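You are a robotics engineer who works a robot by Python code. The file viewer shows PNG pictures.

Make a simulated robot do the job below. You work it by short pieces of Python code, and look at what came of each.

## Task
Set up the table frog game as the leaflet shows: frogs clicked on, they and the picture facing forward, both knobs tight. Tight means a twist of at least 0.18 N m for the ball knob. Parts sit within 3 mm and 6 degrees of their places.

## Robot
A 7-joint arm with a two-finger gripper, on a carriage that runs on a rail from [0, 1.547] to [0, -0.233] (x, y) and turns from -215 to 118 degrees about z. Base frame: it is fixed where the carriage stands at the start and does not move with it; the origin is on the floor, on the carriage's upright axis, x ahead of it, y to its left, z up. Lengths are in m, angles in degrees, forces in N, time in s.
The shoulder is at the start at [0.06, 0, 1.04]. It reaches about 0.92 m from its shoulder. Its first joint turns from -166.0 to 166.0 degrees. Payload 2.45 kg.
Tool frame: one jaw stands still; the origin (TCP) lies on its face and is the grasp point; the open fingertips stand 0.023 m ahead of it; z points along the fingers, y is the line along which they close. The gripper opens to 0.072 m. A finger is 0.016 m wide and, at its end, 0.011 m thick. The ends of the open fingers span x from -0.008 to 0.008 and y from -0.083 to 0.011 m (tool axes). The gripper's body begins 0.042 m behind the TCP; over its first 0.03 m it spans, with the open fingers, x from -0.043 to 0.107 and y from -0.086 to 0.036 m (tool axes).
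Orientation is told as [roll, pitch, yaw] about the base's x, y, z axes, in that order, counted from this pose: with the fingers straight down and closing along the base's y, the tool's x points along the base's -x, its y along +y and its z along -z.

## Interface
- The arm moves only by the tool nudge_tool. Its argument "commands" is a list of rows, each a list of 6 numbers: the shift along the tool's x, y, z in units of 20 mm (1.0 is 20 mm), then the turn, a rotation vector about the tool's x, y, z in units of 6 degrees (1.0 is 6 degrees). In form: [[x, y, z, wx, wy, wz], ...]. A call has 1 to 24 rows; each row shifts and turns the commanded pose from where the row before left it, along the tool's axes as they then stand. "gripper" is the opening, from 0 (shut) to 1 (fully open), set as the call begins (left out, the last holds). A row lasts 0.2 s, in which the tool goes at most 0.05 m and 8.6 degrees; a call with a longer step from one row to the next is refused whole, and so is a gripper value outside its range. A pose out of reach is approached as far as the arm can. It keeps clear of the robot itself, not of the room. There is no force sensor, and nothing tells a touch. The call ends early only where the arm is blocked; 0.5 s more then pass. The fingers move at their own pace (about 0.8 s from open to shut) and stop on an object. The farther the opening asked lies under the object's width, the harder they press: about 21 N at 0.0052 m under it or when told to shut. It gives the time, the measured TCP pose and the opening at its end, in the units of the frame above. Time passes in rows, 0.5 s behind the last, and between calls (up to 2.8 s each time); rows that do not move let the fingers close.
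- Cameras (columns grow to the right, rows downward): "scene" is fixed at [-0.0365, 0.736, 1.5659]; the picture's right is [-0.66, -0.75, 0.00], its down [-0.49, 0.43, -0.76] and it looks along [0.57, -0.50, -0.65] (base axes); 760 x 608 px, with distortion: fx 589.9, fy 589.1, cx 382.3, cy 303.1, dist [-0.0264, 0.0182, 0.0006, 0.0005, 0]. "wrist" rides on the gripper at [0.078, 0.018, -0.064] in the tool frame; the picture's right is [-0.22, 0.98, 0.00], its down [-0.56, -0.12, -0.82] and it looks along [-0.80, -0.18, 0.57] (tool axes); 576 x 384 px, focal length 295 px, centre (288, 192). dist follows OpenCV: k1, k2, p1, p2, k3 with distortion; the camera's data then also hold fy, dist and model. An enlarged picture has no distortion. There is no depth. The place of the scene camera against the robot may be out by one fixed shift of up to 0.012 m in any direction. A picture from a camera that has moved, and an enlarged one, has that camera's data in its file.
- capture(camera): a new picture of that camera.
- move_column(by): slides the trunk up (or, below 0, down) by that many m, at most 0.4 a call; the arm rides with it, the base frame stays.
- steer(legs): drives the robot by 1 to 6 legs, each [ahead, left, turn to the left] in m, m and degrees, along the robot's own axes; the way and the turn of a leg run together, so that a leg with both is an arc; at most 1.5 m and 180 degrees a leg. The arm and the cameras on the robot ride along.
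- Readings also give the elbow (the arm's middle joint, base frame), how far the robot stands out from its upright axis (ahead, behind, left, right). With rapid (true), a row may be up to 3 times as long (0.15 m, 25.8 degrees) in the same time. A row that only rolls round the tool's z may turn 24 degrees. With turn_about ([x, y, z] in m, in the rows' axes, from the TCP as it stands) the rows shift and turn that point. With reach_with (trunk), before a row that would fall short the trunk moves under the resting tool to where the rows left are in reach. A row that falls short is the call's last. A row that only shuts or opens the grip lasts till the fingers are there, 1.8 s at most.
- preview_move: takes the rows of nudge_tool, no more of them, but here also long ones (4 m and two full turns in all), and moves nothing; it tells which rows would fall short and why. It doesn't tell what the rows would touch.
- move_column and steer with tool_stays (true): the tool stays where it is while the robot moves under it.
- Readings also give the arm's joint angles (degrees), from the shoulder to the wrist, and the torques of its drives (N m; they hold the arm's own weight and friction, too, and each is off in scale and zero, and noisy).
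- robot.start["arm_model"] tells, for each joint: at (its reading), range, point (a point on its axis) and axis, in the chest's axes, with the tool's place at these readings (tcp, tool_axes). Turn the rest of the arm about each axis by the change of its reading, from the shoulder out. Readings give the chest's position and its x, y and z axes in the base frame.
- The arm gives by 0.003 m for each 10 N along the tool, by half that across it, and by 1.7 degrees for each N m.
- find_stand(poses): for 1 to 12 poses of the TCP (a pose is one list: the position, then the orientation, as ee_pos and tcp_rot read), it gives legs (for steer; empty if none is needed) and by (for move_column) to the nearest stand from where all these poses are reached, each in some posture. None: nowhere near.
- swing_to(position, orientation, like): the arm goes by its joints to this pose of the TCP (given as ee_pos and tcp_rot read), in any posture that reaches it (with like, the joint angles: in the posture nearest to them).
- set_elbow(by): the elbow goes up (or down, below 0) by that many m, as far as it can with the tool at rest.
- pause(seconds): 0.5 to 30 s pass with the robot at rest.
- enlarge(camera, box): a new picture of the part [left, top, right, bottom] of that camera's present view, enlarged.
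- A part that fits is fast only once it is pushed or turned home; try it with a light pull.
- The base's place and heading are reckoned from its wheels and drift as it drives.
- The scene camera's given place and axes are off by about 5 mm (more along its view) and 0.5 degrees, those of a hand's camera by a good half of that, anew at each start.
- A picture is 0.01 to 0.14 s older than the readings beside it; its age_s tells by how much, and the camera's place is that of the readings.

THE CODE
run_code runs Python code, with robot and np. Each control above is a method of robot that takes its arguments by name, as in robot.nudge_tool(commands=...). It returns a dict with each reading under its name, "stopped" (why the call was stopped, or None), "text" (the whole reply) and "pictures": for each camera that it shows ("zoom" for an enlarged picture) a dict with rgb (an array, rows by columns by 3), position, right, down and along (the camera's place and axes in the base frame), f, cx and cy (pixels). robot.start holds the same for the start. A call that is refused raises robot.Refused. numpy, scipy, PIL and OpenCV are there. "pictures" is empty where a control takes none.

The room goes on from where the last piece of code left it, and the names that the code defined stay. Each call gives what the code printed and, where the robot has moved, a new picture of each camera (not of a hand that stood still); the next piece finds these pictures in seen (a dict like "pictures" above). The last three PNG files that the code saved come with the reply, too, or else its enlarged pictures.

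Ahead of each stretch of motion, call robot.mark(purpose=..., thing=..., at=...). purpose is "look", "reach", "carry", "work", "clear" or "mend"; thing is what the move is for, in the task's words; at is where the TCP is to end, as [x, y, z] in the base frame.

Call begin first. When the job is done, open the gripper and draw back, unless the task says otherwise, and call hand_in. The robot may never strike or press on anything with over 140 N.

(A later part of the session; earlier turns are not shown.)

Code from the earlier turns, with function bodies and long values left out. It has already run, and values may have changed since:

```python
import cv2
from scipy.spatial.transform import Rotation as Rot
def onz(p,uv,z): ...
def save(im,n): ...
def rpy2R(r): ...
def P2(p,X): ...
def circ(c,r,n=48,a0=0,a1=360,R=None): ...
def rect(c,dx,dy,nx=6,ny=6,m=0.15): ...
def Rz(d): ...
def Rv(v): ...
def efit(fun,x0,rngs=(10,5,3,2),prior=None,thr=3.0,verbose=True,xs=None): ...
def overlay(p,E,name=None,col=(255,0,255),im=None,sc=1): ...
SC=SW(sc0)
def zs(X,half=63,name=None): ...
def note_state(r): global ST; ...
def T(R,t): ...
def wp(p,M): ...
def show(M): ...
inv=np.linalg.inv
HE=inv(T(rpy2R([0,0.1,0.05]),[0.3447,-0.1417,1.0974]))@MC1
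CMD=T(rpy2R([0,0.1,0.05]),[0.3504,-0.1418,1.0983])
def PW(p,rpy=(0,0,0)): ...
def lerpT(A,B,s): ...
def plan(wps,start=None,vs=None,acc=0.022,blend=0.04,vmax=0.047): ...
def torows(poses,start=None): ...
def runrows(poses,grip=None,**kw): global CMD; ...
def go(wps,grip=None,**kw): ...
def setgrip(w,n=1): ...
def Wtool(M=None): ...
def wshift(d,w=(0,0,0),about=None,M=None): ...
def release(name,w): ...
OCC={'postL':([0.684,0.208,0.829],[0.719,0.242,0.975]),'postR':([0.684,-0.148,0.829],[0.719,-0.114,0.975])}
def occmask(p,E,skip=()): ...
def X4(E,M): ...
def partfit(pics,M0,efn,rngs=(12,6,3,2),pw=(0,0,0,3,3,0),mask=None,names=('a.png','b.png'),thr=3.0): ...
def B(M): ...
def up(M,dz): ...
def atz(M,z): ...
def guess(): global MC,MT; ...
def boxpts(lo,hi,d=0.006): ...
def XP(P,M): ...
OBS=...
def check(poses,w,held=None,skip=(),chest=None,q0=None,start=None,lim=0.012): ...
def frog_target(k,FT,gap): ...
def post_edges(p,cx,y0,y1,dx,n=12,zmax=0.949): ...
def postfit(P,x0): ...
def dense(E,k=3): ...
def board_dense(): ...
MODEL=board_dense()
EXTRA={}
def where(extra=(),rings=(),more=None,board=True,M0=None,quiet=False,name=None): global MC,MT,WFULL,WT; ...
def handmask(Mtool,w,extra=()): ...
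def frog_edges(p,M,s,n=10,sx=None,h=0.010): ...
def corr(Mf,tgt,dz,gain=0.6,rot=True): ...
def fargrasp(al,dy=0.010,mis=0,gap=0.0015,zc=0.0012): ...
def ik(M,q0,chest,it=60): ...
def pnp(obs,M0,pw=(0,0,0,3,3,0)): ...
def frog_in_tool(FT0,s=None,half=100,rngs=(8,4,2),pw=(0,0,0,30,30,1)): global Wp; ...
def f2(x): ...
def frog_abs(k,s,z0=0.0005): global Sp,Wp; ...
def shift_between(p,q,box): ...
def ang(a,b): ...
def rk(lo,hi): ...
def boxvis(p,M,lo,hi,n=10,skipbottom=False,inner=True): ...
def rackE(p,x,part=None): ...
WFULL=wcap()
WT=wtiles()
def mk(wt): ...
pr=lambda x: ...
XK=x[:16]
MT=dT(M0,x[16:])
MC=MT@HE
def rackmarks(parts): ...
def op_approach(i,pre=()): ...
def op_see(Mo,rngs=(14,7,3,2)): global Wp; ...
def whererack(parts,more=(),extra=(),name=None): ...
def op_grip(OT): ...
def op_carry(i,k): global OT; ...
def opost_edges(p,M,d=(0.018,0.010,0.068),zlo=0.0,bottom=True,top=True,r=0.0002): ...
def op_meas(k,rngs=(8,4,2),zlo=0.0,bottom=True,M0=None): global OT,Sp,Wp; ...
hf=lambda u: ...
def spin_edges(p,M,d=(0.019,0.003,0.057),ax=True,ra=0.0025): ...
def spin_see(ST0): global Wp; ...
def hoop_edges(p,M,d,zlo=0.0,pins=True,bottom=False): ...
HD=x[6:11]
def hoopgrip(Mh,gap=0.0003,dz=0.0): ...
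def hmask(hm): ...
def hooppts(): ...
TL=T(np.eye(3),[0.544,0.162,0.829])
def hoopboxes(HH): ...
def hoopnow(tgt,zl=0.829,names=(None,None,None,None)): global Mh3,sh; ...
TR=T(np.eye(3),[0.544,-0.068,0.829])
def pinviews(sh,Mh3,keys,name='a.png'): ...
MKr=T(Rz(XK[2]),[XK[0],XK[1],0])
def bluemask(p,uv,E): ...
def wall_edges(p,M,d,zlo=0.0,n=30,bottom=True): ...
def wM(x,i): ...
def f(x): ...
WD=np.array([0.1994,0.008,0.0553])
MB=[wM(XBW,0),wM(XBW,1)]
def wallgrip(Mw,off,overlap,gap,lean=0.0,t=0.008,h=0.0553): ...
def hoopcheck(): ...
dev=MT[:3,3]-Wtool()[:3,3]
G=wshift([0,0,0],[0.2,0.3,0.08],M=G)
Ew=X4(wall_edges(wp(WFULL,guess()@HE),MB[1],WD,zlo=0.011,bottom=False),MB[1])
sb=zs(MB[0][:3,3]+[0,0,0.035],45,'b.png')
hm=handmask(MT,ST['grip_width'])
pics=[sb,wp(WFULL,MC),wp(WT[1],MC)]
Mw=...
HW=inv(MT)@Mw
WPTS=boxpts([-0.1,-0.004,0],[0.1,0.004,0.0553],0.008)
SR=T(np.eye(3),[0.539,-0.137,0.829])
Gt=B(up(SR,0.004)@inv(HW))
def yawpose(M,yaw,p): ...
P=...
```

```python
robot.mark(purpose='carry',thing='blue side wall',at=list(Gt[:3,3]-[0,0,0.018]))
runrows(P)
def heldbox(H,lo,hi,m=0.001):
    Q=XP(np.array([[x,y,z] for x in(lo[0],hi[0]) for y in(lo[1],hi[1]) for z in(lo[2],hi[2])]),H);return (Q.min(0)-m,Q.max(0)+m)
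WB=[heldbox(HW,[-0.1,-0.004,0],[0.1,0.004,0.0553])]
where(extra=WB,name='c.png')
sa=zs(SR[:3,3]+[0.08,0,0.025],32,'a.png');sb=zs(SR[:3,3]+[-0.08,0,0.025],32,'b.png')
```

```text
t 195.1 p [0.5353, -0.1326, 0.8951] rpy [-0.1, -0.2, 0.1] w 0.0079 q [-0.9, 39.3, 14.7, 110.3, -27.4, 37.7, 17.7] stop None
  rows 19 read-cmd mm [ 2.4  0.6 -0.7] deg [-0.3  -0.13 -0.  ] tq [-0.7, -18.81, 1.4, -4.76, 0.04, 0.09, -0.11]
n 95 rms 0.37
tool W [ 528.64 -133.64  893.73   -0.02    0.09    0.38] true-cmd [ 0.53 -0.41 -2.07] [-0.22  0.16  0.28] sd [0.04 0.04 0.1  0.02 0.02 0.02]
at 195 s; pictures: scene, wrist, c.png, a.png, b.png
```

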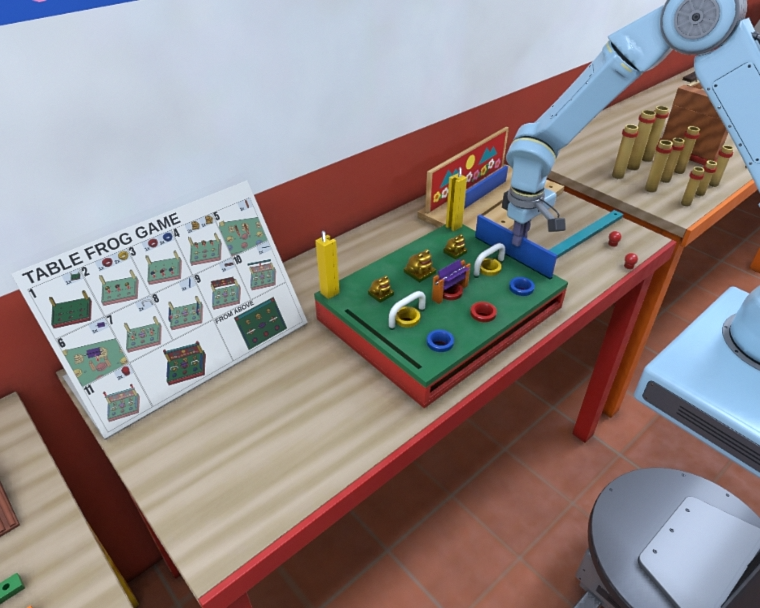

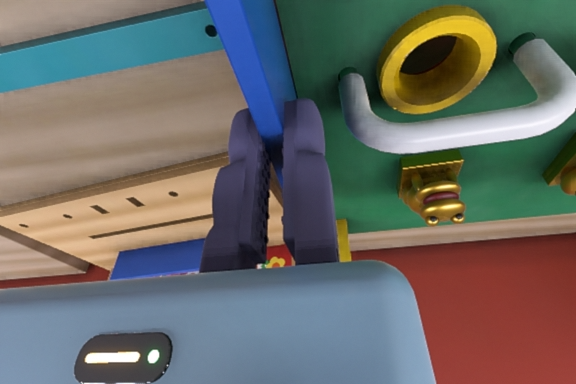

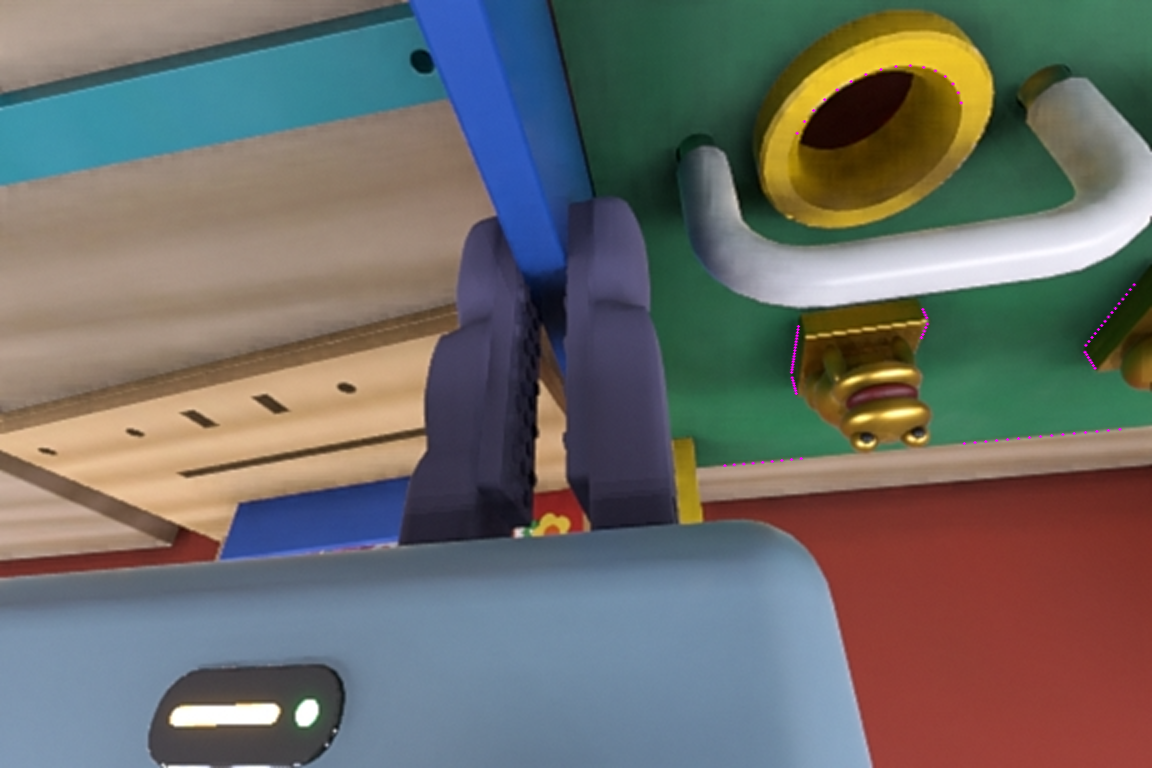

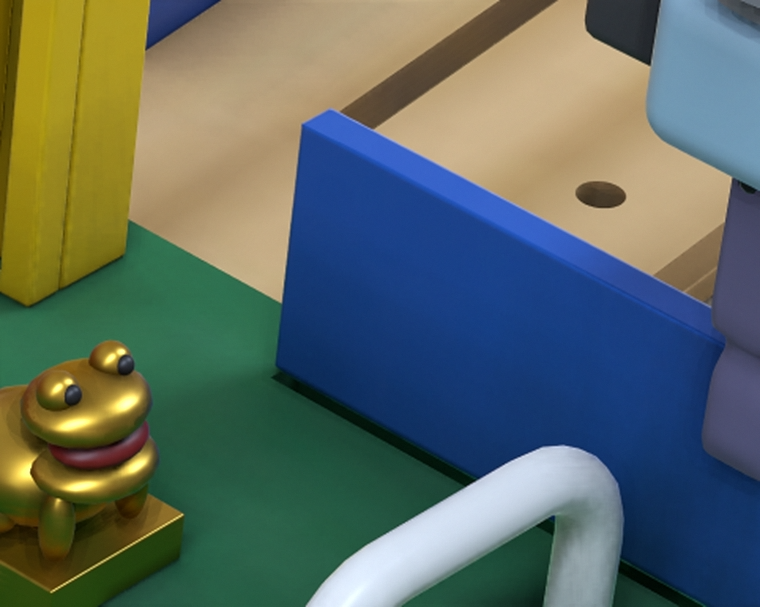

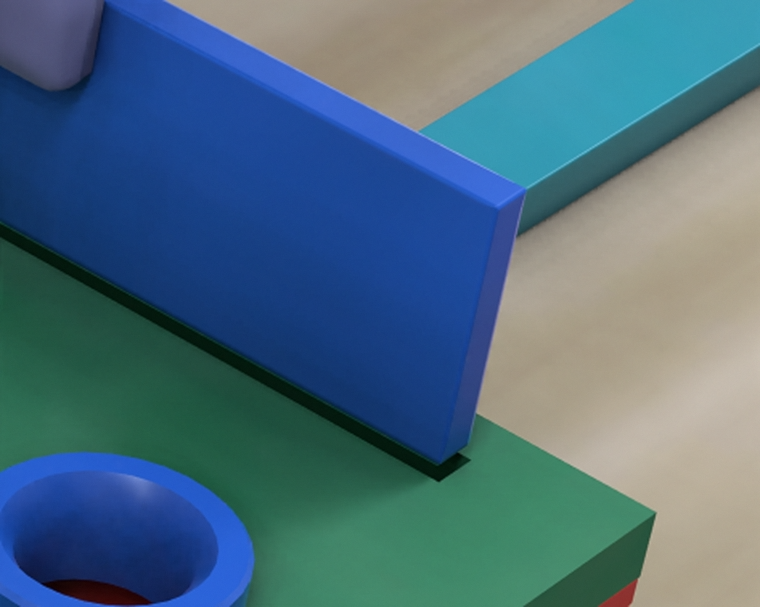

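```python
MHL=T(Rz(-0.1),[0.5445,0.16186,0.8151]);MHR=T(Rz(-0.19),[0.5446,-0.0678,0.8151])
EXTRA['hoopL']=lambda p:X4(hoop_edges(p,MHL,HD,pins=False),MHL)
EXTRA['hoopR']=lambda p:X4(hoop_edges(p,MHR,HD,pins=False),MHR)
OCC['hoopL']=(np.array([0.537,0.117,0.866]),np.array([0.551,0.207,0.882]));OCC['hoopR']=(np.array([0.537,-0.113,0.866]),np.array([0.551,-0.023,0.882]))
for k,y in(('l1',0.124),('l2',0.2),('l3',-0.03),('l4',-0.106)): OCC[k]=(np.array([0.540,y-0.004,0.829]),np.array([0.548,y+0.004,0.87]))
where(extra=WB)
def wallnow(tgt,key,zlo=0.0,M0=None,pw=(100,100,300,1,1,1)):
    global sa,sb,Mw
    sa=zs(tgt[:3,3]+[0.08,0,0.02],32);sb=zs(tgt[:3,3]+[-0.08,0,0.02],32)
    Mp=MT@HW if M0 is None else M0;print('pred',(Mp[:3,3]*1000).round(2),Rot.from_matrix(Mp[:3,:3]).as_euler('xyz',degrees=True).round(2))
    hm=handmask(MT,ST['grip_width']);inside=Mp[2,3]<0.829
    pics=[sa,sb,wp(WFULL,MC),wp(WT[1],MC)]
    mk=lambda p,uv,E: hm(p,uv,E)&occmask(p,E)&bluemask(p,P2(p,E[:,:3]),E)
    Mw=partfit(pics,Mp,lambda p,M:wall_edges(p,M,WD,zlo=max(0,0.830-Mp[2,3]),bottom=not inside,n=50),rngs=(8,5,3,2),pw=pw,mask=mk,names=(None,)*4)
    ims=[]
    for p,s in((sa,1),(sb,-1)):
        im=overlay(p,X4(wall_edges(p,Mw,WD,n=50),Mw));im=overlay(p,np.vstack([MODEL[key],rect(tgt[:3,3],0.2012,0.0091,100,5,0.0)]),col=(255,255,0),im=im)
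        u,v=P2(p,tgt[:3,3][None]+[s*0.1,0,0.004])[0].astype(int);v=min(v,p['rgb'].shape[0]-71)
        ims.append(np.vstack([im[v-70:v+70,u-70:u+70],p['rgb'][v-70:v+70,u-70:u+70]]))
    save(cv2.resize(np.hstack(ims),None,fx=3,fy=3,interpolation=cv2.INTER_CUBIC),'a.png')
    p=pics[3];overlay(p,MODEL[key],'b.png',col=(255,255,0),im=overlay(p,X4(wall_edges(p,Mw,WD,n=50),Mw)))
    for s in(1,-1): print(' end',s,((XP(np.array([[s*0.1,0,0]]),Mw)[0]-tgt[:3,3]-[s*0.1,0,0])*1000).round(2))
    return Mw
wallnow(SR,'sR')
```

```text
n 223 rms 0.50
tool W [ 528.92 -133.8   893.23    0.08    0.04    0.43] true-cmd [ 0.8  -0.56 -2.57] [-0.12  0.11  0.33] sd [0.04 0.03 0.05 0.02 0.01 0.02]
pred [ 539.71 -137.63  830.42] [-0.12  0.11  0.33]
Traceback (most recent call last):
  File "code135", line 14, in <lambda>
    mk=lambda p,uv,E: hm(p,uv,E)&occmask(p,E)&bluemask(p,P2(p,E[:,:3]),E)
                                                         ~~^^^^^^^^^^^
  File "code11", line 8, in P2
    def P2(p,X): return np.atleast_2d(proj(p,X))
                                      ~~~~^^^^^
  File "code7", line 19, in proj
    X=np.atleast_2d(X); c=(X-np.array(p['position']))@camR(p)
                                                      ~~~~^^^
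  File "code7", line 8, in camR
    U,S,Vt=np.linalg.svd(M); return U@Vt
                                    ~^~~
ValueError: matmul: Input operand 1 has a mismatch in its core dimension 0, with gufunc signature (n?,k),(k,m?)->(n?,m?) (size 3 is different from 4)
at 195 s; pictures: 1015_zoom.png, 1016_zoom.png, 1017_zoom.png
```

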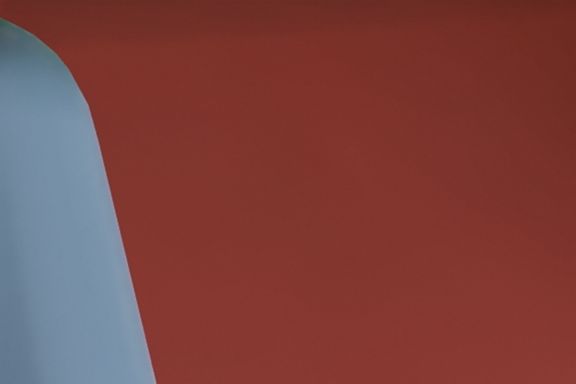

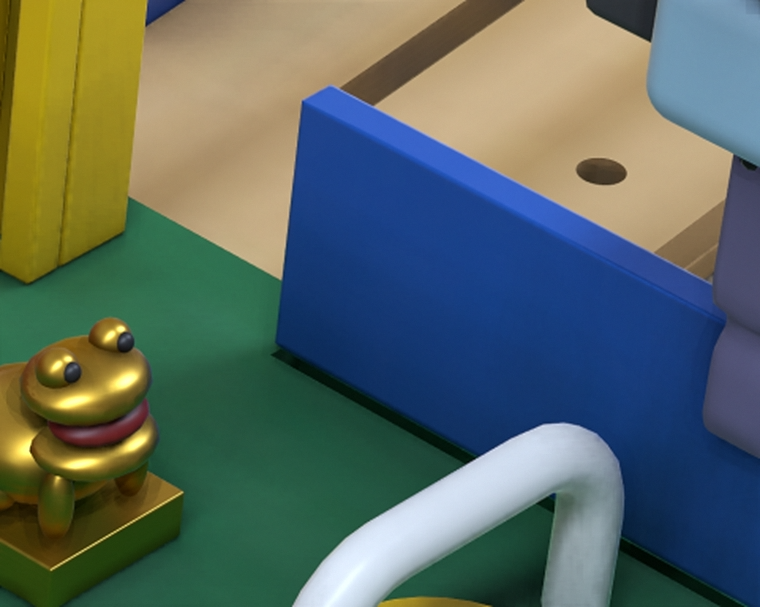

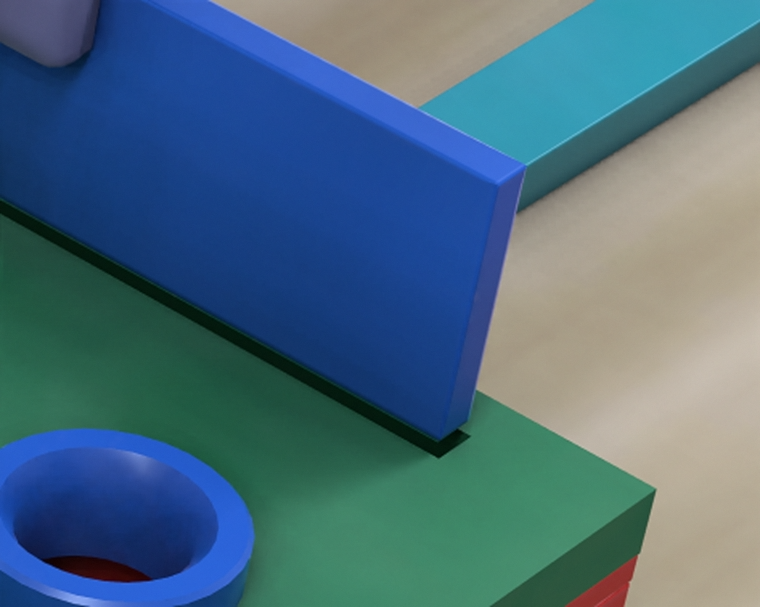

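```python
SLR=T(np.eye(3),[0.539,-0.137,0.829]);SLL=T(np.eye(3),[0.539,0.231,0.829])
SR=np.array([SC['right'],SC['down'],SC['along']]).T
import types,dis
def gnames(co):
    s={i.argval for i in dis.get_instructions(co) if i.opname=='LOAD_GLOBAL'}
    for c_ in co.co_consts:
        if isinstance(c_,types.CodeType): s|=gnames(c_)
    return s
used={}
for n,f_ in list(globals().items()):
    if isinstance(f_,types.FunctionType) and f_.__code__.co_filename.startswith('code'):
        for g in gnames(f_.__code__):
            if g in globals() and not isinstance(globals()[g],(types.FunctionType,types.ModuleType,type)): used.setdefault(g,[]).append(n)
print({k:v[:3] for k,v in used.items()})
wallnow(SLR,'sR')
```

```text
{'robot': ['zoom', 'zat', 'runrows'], 'R0': ['rpy2R', 'R2rpy', 'ringfit_tool'], 'TCP0': ['fk'], 'Q0': ['fk'], 'TA0': ['fk'], 'PT': ['fk'], 'AX': ['fk'], 'picsB': ['f'], 'x0': ['f'], 'SR': ['SW'], 'SPOS': ['SW'], 'SC': ['zs'], 'LOG': ['note_state'], 'WTOOL': ['handmask', 'hm', 'zw'], 'HE': ['handmask', 'wreg2', 'ringfit_tool'], 'BODYPOLY': ['handmask', 'hm', '_hm'], 'inv': ['handmask', 'wreg', 'wreg2'], 'EW': ['wreg', 'wreg2', 'ring_meas'], 'HE0': ['wreg'], 'OFF': ['PW', 'Wtool', 'ring_hover'], 'CMD': ['plan', 'torows', 'runrows'], 'WT': ['where', 'hoopnow', 'wallnow'], 'ST': ['where', 'ring_grip', 'guess'], 'FREEPEG': ['where'], 'BASEN': ['where'], 'MC': ['where', 'ring_meas', 'ring_meas2'], 'EXTRA': ['where'], 'CAL': ['where'], 'WFULL': ['where', 'hoopnow', 'wallnow'], 'MODEL': ['where', 'seat_ring', 'op_meas'], 'MT': ['where', 'ring_meas', 'ring_insert'], 'POST': ['where'], 'LRINGS': ['where', 'seat_ring'], 'HOLE': ['ring_hover', 'ring_meas', 'ring_insert'], 'RINGBOX': ['ring_meas', 'ring_meas2'], 'xr': ['ring_insert', 'ring_finish', 'ring_fetch'], 'RINGS':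 ['ring_approach'], 'bot': ['ring_finish'], 'EB': ['boardcheck'], 'OB': ['boardcheck', 'board_dense'], 'Sr': ['ring_meas2'], 'Wr': ['ring_meas2'], 'OCC': ['seat_ring', 'occmask'], 'PEG': ['pegedges', 'frog_target', 'frog_meas'], 'RNG': ['ik'], 'OBS': ['check', 'op_carry'], 'Sp': ['frog_meas', 'frog_abs', 'op_meas'], 'Wp': ['frog_meas', 'frog_in_tool', 'frog_abs'], 'dB': ['board_dense'], 'Zs': ['f2'], 'MFB': ['f2'], 'Z1': ['f2'], 'MFF': ['fargrasp'], 'SS': ['frog_in_tool', 'frogL_e'], 'MK': ['rk'], 'RS': ['mk'], 'M0': ['mk'], 'corner': ['mk'], 'xk0': ['pr'], 'XK': ['rackmarks', 'op_approach'], 'OP': ['op_approach'], 'ODIM': ['op_see', 'op_meas'], 'RECT': ['op_carry', 'op_meas'], 'OT': ['op_carry', 'op_meas'], 'OBOX': ['op_meas'], 'SD': ['spin_see'], 'HD': ['hoopgrip', 'hoopnow', 'pinviews'], 'sh': ['hoopnow'], 'HH': ['hoopnow'], 'Mh3': ['hoopnow'], 'MKr': ['wM'], 'TR': ['hoopcheck'], 'TL': ['hoopcheck'], 'Mw': ['wallnow'], 'WD': ['wallnow'], 'sb': ['wallnow'], 'HW': ['wallnow'], 'sa': ['wallnow']}
pred [ 539.71 -137.63  830.42] [-0.12  0.11  0.33]
n 157 rms 0.44
part [ 539.1  -137.32  830.82] [-0.66 -0.08  0.46] moved [-0.61  0.31  0.4  -0.54 -0.19  0.13] sd [0.02 0.02 0.03 0.03 0.02 0.01]
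 end 1 [0.09 0.48 1.96]
 end -1 [ 0.1  -1.13  1.68]
at 195 s; pictures: a.png, b.png
```

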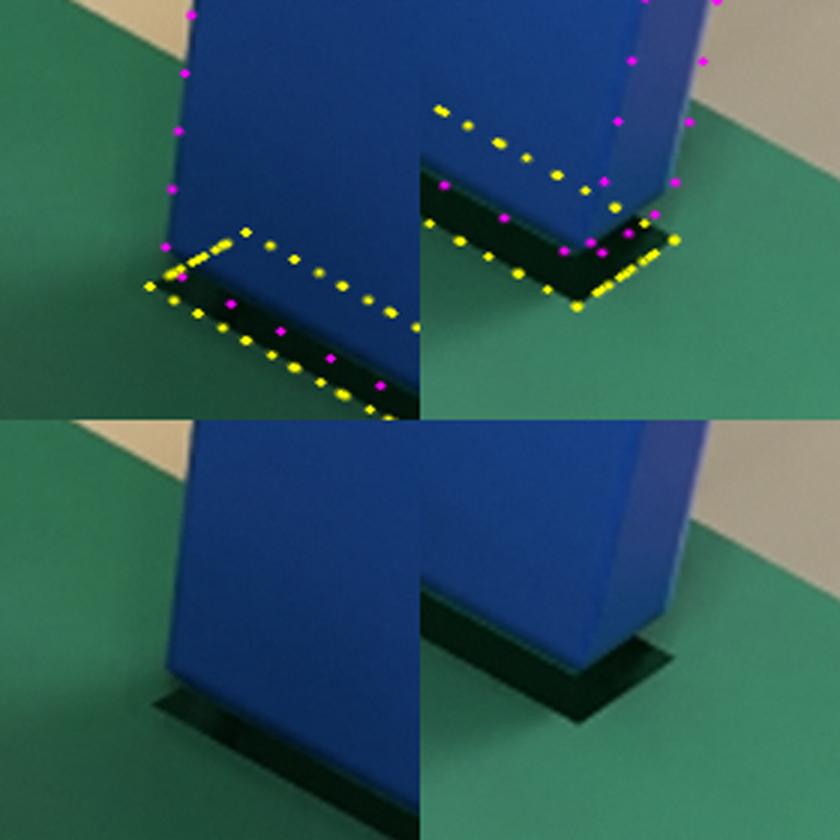

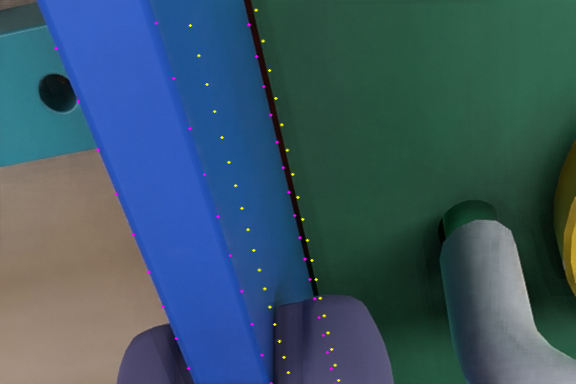

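```python
HW=inv(MT)@Mw;print((HW[:3,3]*1000).round(2))
c=Mw[:3,3]-MT[:3,3]+CMD[:3,3]
A=wshift([-0.0001,0.0001,-0.0005],[0.3,0.0,-0.42],about=c)
runrows([A,up(A,-0.0005),up(A,-0.003),up(A,-0.0055)])
where(extra=WB,quiet=True);wallnow(SLR,'sR')
```

```text
[-10.19  -3.69  62.4 ]
t 196.4 p [0.5344, -0.1326, 0.8893] rpy [0.3, -0.4, -0.3] w 0.0079 q [-0.9, 39.8, 14.5, 110.8, -27.0, 36.1, 18.5] stop None
  rows 4 read-cmd mm [ 1.6  0.8 -0.5] deg [-0.2  -0.33  0.02] tq [-1.0, -18.24, 1.45, -4.76, 0.14, -0.03, -0.04]
tool W [ 528.41 -134.1   887.7     0.45   -0.3    -0.05] true-cmd [ 0.36 -0.71 -2.12] [-0.05 -0.23  0.27] sd [0.04 0.02 0.04 0.02 0.01 0.02]
pred [ 538.92 -137.3   825.32] [-0.29 -0.41 -0.02]
n 155 rms 0.40
part [ 539.48 -138.3   825.01] [-1.27 -0.65  0.18] moved [ 0.56 -1.   -0.31 -0.98 -0.23  0.19] sd [0.04 0.09 0.02 0.1  0.02 0.02]
 end 1 [ 0.47 -0.99 -2.86]
 end -1 [ 0.48 -1.61 -5.12]
at 196 s; pictures: scene, wrist, a.png, b.png
```

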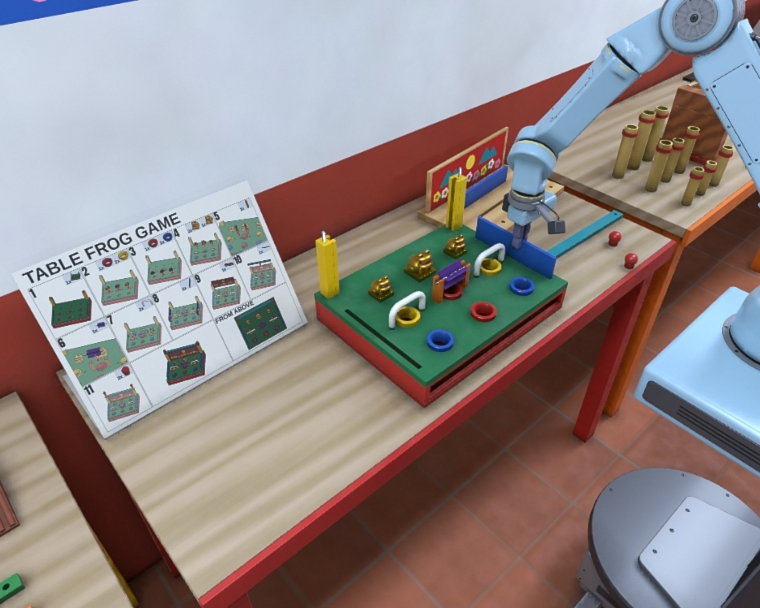

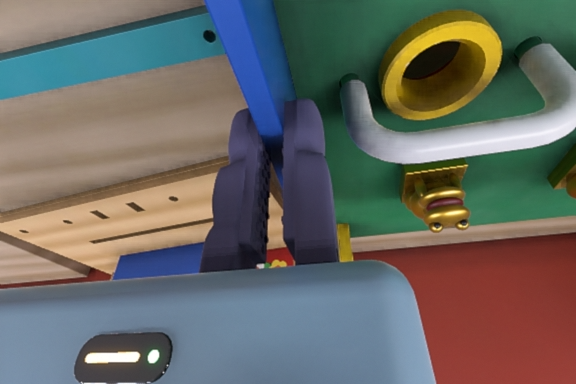

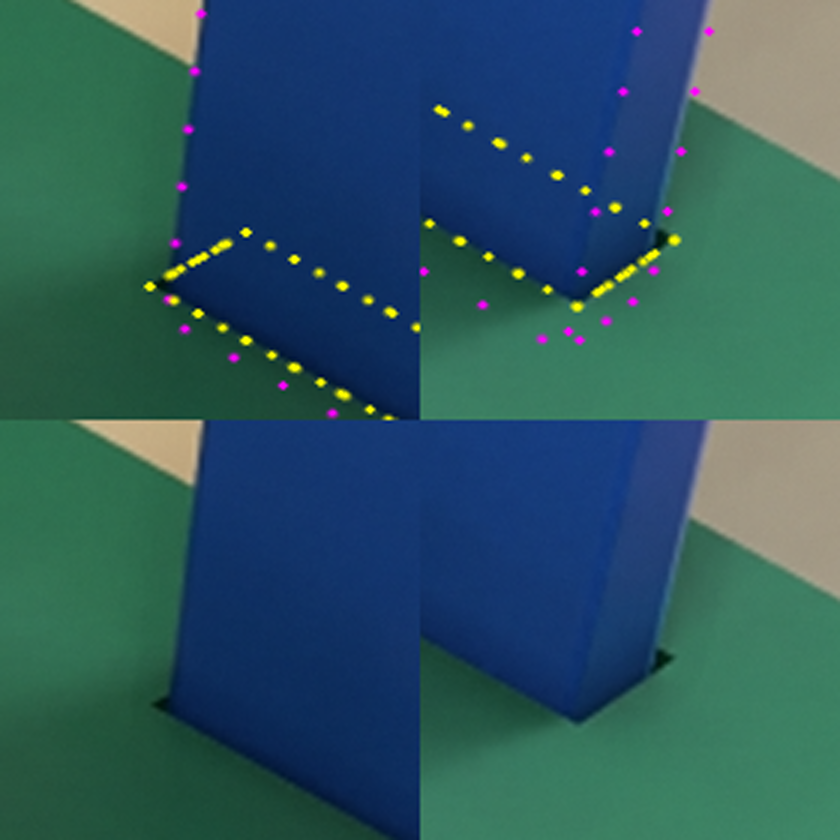

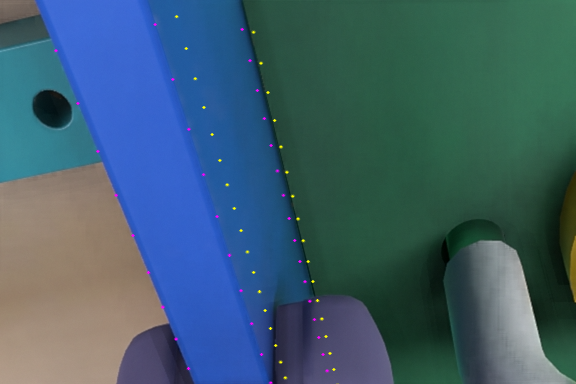

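```python
c=(MT@HW)[:3,3]-MT[:3,3]+CMD[:3,3]
A=wshift([0.0001,0.0001,-0.003],[0.0,0.35,0.0],about=c)
runrows([A,up(A,-0.004),up(A,-0.008),up(A,-0.0100)])
where(extra=WB,quiet=True);wallnow(SLR,'sR',pw=(100,300,300,5,1,1))
```

```text
t 197.4 p [0.5345, -0.1326, 0.8793] rpy [0.5, 0.1, -0.3] w 0.0079 q [-0.8, 41.1, 14.4, 110.5, -26.8, 35.2, 18.6] stop None
  rows 4 read-cmd mm [1.2 0.7 2.4] deg [ 0.   -0.18  0.02] tq [-1.39, -15.65, 1.12, -3.88, 0.09, 0.09, -0.04]
tool W [ 528.38 -134.17  878.1     0.65    0.1    -0.06] true-cmd [-0.14 -0.88  1.22] [ 0.16 -0.18  0.26] sd [0.04 0.02 0.05 0.02 0.01 0.01]
pred [ 538.45 -137.16  815.64] [-0.09 -0.01 -0.04]
n 116 rms 0.37
part [ 539.18 -137.25  815.18] [-0.08 -0.27  0.2 ] moved [ 0.73 -0.09 -0.46  0.01 -0.26  0.24] sd [0.03 0.06 0.02 0.06 0.02 0.01]
 end 1 [  0.18   0.1  -13.34]
 end -1 [  0.18  -0.61 -14.3 ]
at 197 s; pictures: scene, wrist, a.png, b.png
```

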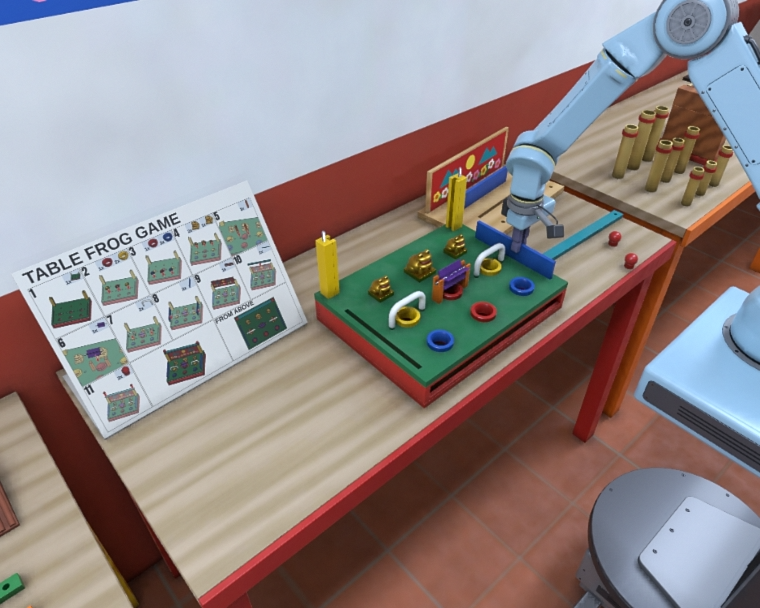

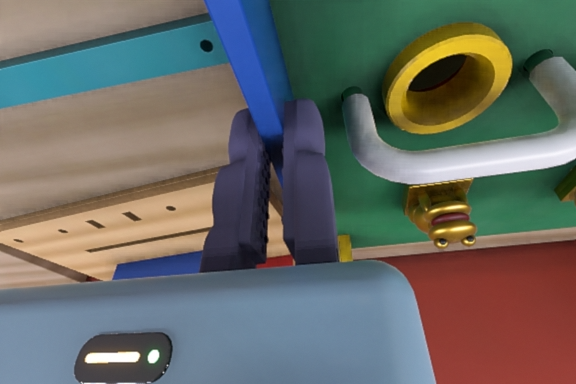

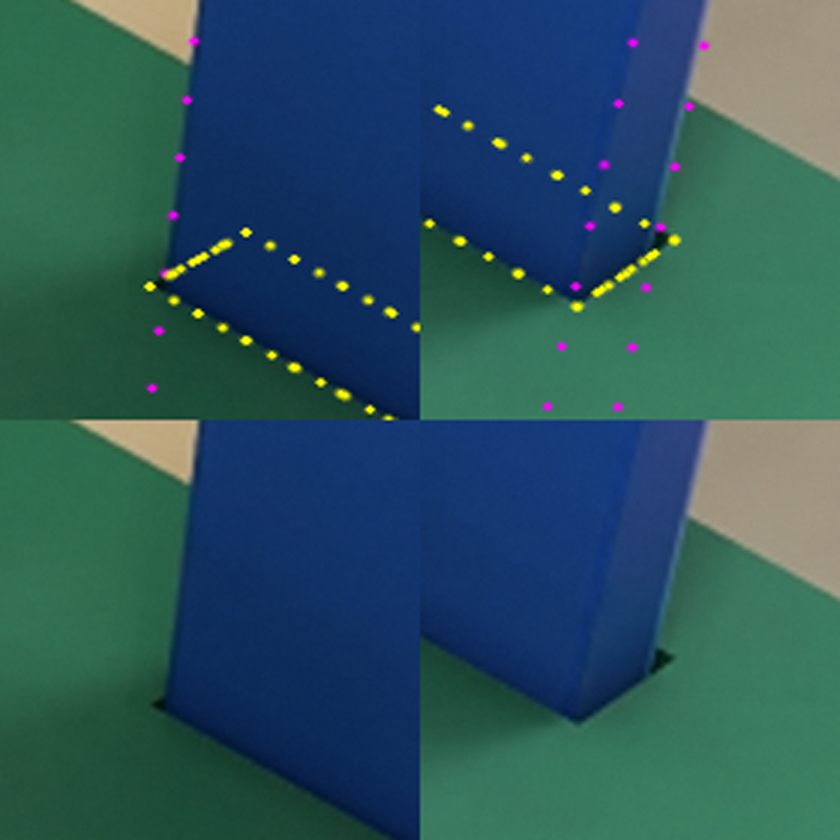

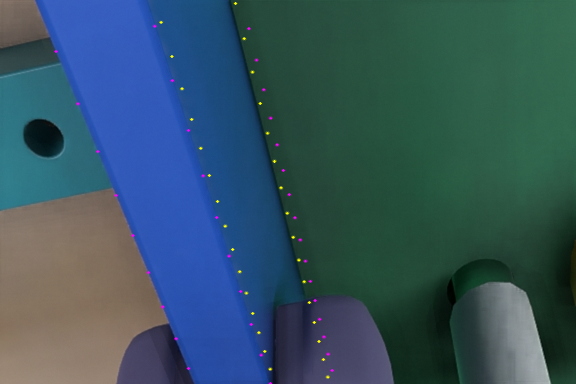

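```python
MB2=MB[1]@T(Rz(180),[0,0,0])
def leangrip(Mw,off,overlap,gap,th,ph,t=0.008,h=0.0553):
    """th: in-plane lean of the hand's top toward wall -x (camera side); ph: lean of the hand's top toward wall -y (moving-jaw side). Fixed face passes gap from the +y top edge (ph>0) or its tip from the face (ph<0)"""
    Rl=Rot.from_rotvec([np.radians(ph),0,0]).as_matrix()@Rot.from_rotvec([0,np.radians(-th),0]).as_matrix()
    R=Mw[:3,:3]@Rl@rpy2R([0,0,0])
    y=t/2+gap+(overlap*np.tan(np.radians(ph)) if ph>0 else 0.008*abs(np.sin(np.radians(th)))*np.tan(np.radians(-ph))*0)
    tip=XP(np.array([[-off,y,h-overlap]]),Mw)[0]
    return PW(tip-R[:,2]*0.023,R)
SH=np.array(ST['chest position'])+[0.06,0,0];print(ST['chest position'])
def wd(M): return np.linalg.norm(M[:3,3]-M[:3,2]*0.1816-SH)
for th in(0,15,25,35):
    for ph in(5,8,11,14):
        G=leangrip(MB2,0.008,0.016,0.003,th,ph)
        print(th,ph,'wrist %.4f'%wd(G),'above %.4f'%wd(up(G,0.03)),show(G))
```

```text
[0.0009, -0.2308, 1.0405]
0 5 wrist 0.7470 above 0.7464 [ 813.16 -350.22  829.41    5.      0.    -83.65]
0 8 wrist 0.7377 above 0.7370 [ 812.82 -350.26  829.28    8.      0.    -83.65]
0 11 wrist 0.7284 above 0.7277 [ 812.49 -350.3   829.08   11.      0.    -83.65]
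0 14 wrist 0.7194 above 0.7185 [ 812.2  -350.33  828.82   14.      0.    -83.65]
15 5 wrist 0.7354 above 0.7345 [ 812.57 -344.3   828.63    5.18  -14.94  -84.99]
15 8 wrist 0.7263 above 0.7253 [ 812.27 -344.33  828.5     8.28  -14.85  -85.79]
15 11 wrist 0.7172 above 0.7162 [ 811.99 -344.37  828.31   11.38  -14.72  -86.58]
15 14 wrist 0.7084 above 0.7072 [ 811.73 -344.39  828.06   14.47  -14.54  -87.36]
25 5 wrist 0.7311 above 0.7297 [ 812.28 -340.54  827.27    5.51  -24.9   -85.98]
25 8 wrist 0.7226 above 0.7211 [ 812.04 -340.57  827.14    8.81  -24.74  -87.37]
25 11 wrist 0.7141 above 0.7125 [ 811.83 -340.59  826.96   12.11  -24.51  -88.74]
25 14 wrist 0.7058 above 0.7041 [ 811.64 -340.61  826.73   15.38  -24.21  -90.09]
35 5 wrist 0.7299 above 0.7277 [ 812.07 -337.07  825.27    6.1   -34.85  -87.15]
35 8 wrist 0.7222 above 0.7200 [ 811.94 -337.09  825.16    9.74  -34.61  -89.22]
35 11 wrist 0.7146 above 0.7123 [ 811.82 -337.1   824.99   13.35  -34.27  -91.26]
35 14 wrist 0.7072 above 0.7048 [ 811.74 -337.11  824.78   16.93  -33.82  -93.27]
at 197 s; pictures: none, as the robot has not moved
```

```python
release('blue side wall',0.028)
MWR=T(np.eye(3),[0.539,-0.137,0.8152])
OBS['wallR']=(np.eye(4),np.array([0.439,-0.141,0.829]),np.array([0.639,-0.133,0.871]))
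OCC['wallR']=(np.array([0.438,-0.142,0.829]),np.array([0.640,-0.132,0.872]))
MODEL_sR=MODEL.pop('sR')
G=leangrip(MB2,0.013,0.013,0.0035,20,8.5);print(show(G),wd(G))
pre=G@T(np.eye(3),[0,0,-0.04])
A=wshift([0,0.003,0.004]);A2=wshift([0,0.003,0.045])
mid=T(lerpT(A2,G,0.55)[:3,:3],[0.66,-0.32,0.925])
P=plan([A,A2,mid,pre,G],vs=[0.008,0.03,None,None,0.02],blend=[0.003,0.025,0.10,0.02])
m=check(P,0.028,lim=0.025)
print(robot.preview_move(commands=torows(P))['text'][:600])
```

```text
t 198.2 p [0.5341, -0.1325, 0.8768] rpy [0.1, 0.3, -0.3] w 0.0282 q [-1.2, 41.4, 14.0, 110.3, -27.1, 35.6, 18.7] stop None
  rows 1 read-cmd mm [ 0.8  0.8 -0.1] deg [-0.4   0.02  0.02] tq [-0.53, -18.7, 1.66, -4.64, 0.08, 0.22, -0.12]
[ 811.6  -337.45  830.88    9.04  -19.77  -86.73] 0.7215004712020539
16 rows; ik err 0.0000 q end [  6.  78.   8.  34. -49.  69.  75.] min q4 34 min|q6| 36 q7 range 16.0 76.0
  close: [(('fix', 'wallR'), np.float64(0.8), 0), (('fix', 'hoopR'), np.float64(1.5), 0), (('fix', 'blue2'), np.float64(2.9), 14), (('cam', 'pic'), np.float64(10.4), 15), (('mov', 'blue2'), np.float64(14.0), 15), (('body', 'pic'), np.float64(16.9), 15), (('mov', 'wallR'), np.float64(17.1), 0), (('fix', 'pic'), np.float64(23.7), 15), (('mov', 'rack'), np.float64(23.7), 15)]
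every row is in reach
at 198 s; pictures: scene, wrist
```

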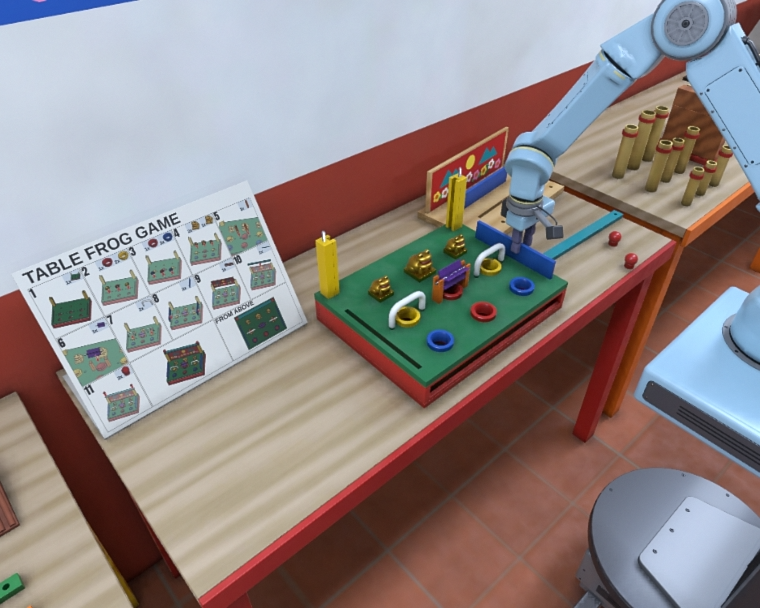

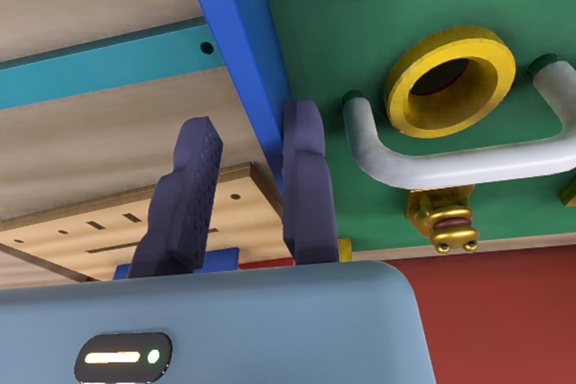

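```python
A=wshift([0,0.002,0.004]);A2=wshift([0,0.002,0.045])
P=plan([A,A2,mid,pre,G],vs=[0.008,0.03,None,None,0.018],blend=[0.003,0.025,0.10,0.02])
robot.mark(purpose='reach',thing='blue side wall',at=list(G[:3,3]))
runrows(P)
RH=[X4(circ([0,y,XK[3]],0.005,16,0,360),MKr) for y in(0.154,0.078,-0.078,-0.154)]
Ew=X4(wall_edges(wp(WFULL,guess()@HE),MB[1],WD,zlo=0.011,bottom=False),MB[1])
whererack(['rack','pic'],more=[Ew]+RH,name='c.png')
sb=zs(MB[1][:3,3]+[0,0,0.045],50,'b.png')
```

```text
t 202.1 p [0.8113, -0.3377, 0.832] rpy [9.0, -19.6, -86.8] w 0.0282 q [-0.4, 79.1, -17.4, 33.1, -20.1, 67.2, 66.3] stop None
  rows 17 read-cmd mm [-0.3 -0.2  1.1] deg [ 0.17  0.04 -0.08] tq [-0.5, -26.56, -1.63, -6.92, -0.09, -0.3, -0.11]
n 42 rms 0.20
tool W [ 804.94 -328.34  833.      9.1   -19.49  -86.63] true-cmd [-1.85  9.11  2.13] [ 0.28 -0.05  0.13] sd [0.04 0.47 0.09 0.02 0.04 0.02]
at 202 s; pictures: scene, wrist, c.png, b.png
```

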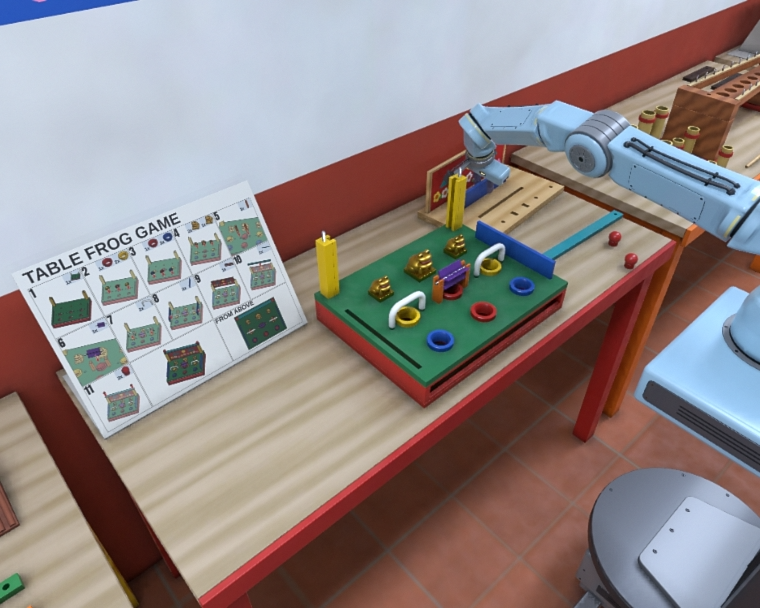

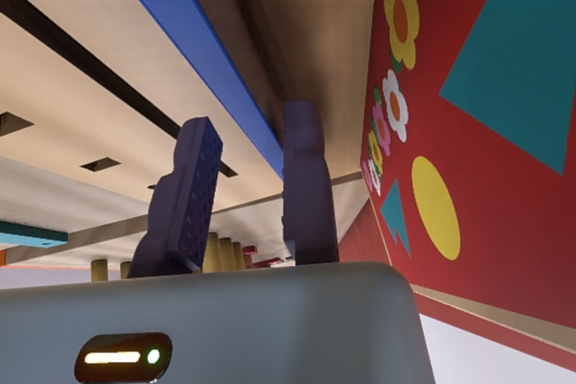

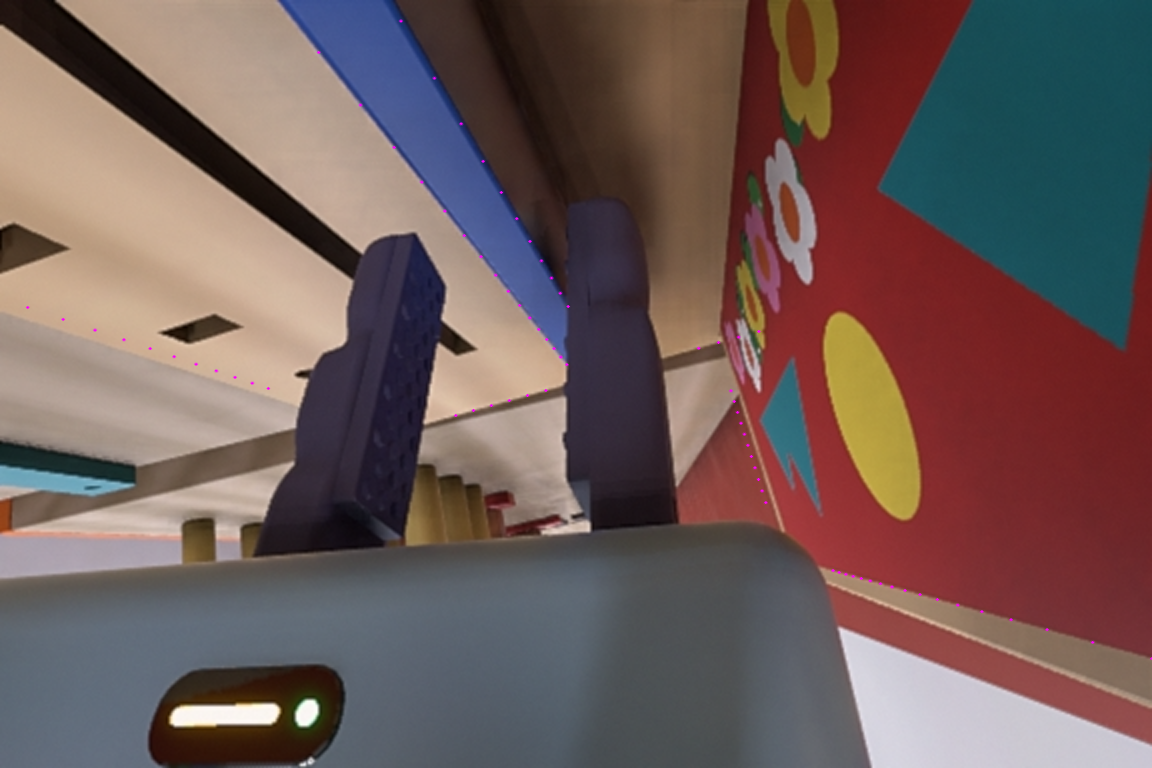

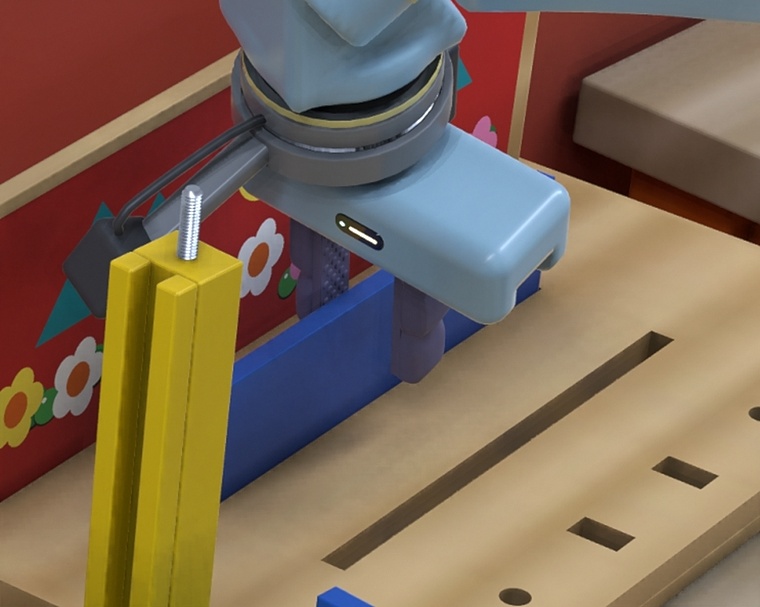

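```python
zk=XK[3]
def slotE(X,Y,a,b,na=4,nb=30): return X4(rect([X,Y,zk],a,b,na,nb,0.08),MKr)
xs0=np.array([0.0539,0.0018,0.0092,0.2012,0.0,0.024,-0.024,0.0192,0.0102])
ps=[sb,zs([0.70,-0.37,0.777],36)]
def fs(x): 
    E=np.vstack([slotE(*x[:4]),slotE(x[4],x[5],x[7],x[8],6,4),slotE(x[4],x[6],x[7],x[8],6,4)])
    return [(p,E) for p in ps]
for uv in([673,340],[653,331],[322,559],[343,568],[652,467],[671,456],[719,477],[700,488],[567,529],[586,517],[636,538],[616,550]): print(uv,(XP(onz(sb,uv,zk)[None],inv(MKr))[0]*1000).round(1))
```

```text
[673, 340] [  50.6 -101.   777.2]
[653, 331] [  59.3 -101.8  777.2]
[322, 559] [ 59.9  99.5 777.2]
[343, 568] [ 51.6  99.5 777.2]
[652, 467] [ 10.1 -22.2 777.2]
[671, 456] [  9.1 -32.6 777.2]
[719, 477] [-10.2 -31.6 777.2]
[700, 488] [ -9.2 -21.3 777.2]
[567, 529] [ 10.   30.4 777.2]
[586, 517] [  9.4  19.8 777.2]
[636, 538] [-10.1  20.  777.2]
[616, 550] [ -9.1  30.7 777.2]
at 202 s; pictures: 1058_zoom.png
```

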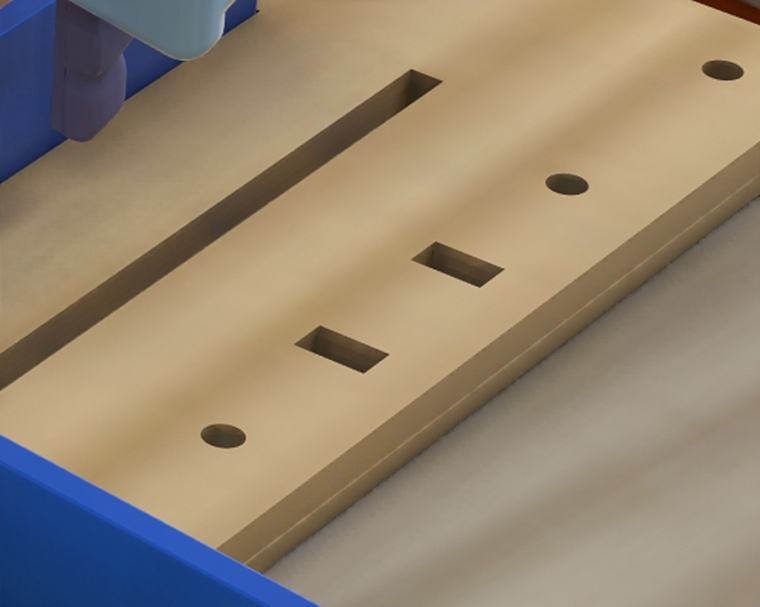

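```python
xs0=np.array([0.0553,-0.001,0.0092,0.2012,0.0,0.0252,-0.0269,0.0192,0.0105])
xs=efit(fs,xs0,rngs=(6,4,2),prior=lambda x:(x-xs0)*100);print((xs*1000).round(2))
RSL=[slotE(*xs[:4],6,40),slotE(xs[4],xs[5],xs[7],xs[8],8,6),slotE(xs[4],xs[6],xs[7],xs[8],8,6)]
MB[1]=MKr@T(Rz(90),[xs[0]+0.055,xs[1],0.7666]);MB2=MB[1]@T(Rz(180),[0,0,0]);WD=np.array([0.1996,0.008,0.055])
Ew=X4(wall_edges(wp(WFULL,guess()@HE),MB[1],WD,zlo=0.011,bottom=False),MB[1])
where(board=False,more=np.vstack(RSL+[Ew]),name='c.png')
print(XP(MT[:3,3][None]+MT[:3,2]*0.023,inv(MB2))*1000)
```

```text
n 211 rms 0.32
[ 55.27  -0.58   9.51 202.15   0.16  25.35 -26.74  19.58  11.53]
n 108 rms 0.29
tool W [ 806.72 -339.02  830.36    9.39  -19.46  -86.73] true-cmd [-0.07 -1.56 -0.51] [ 0.33 -0.32  0.13] sd [0.02 0.07 0.06 0.02 0.02 0.02]
[[-14.0432   7.9424  42.3671]]
at 202 s; pictures: c.png
```

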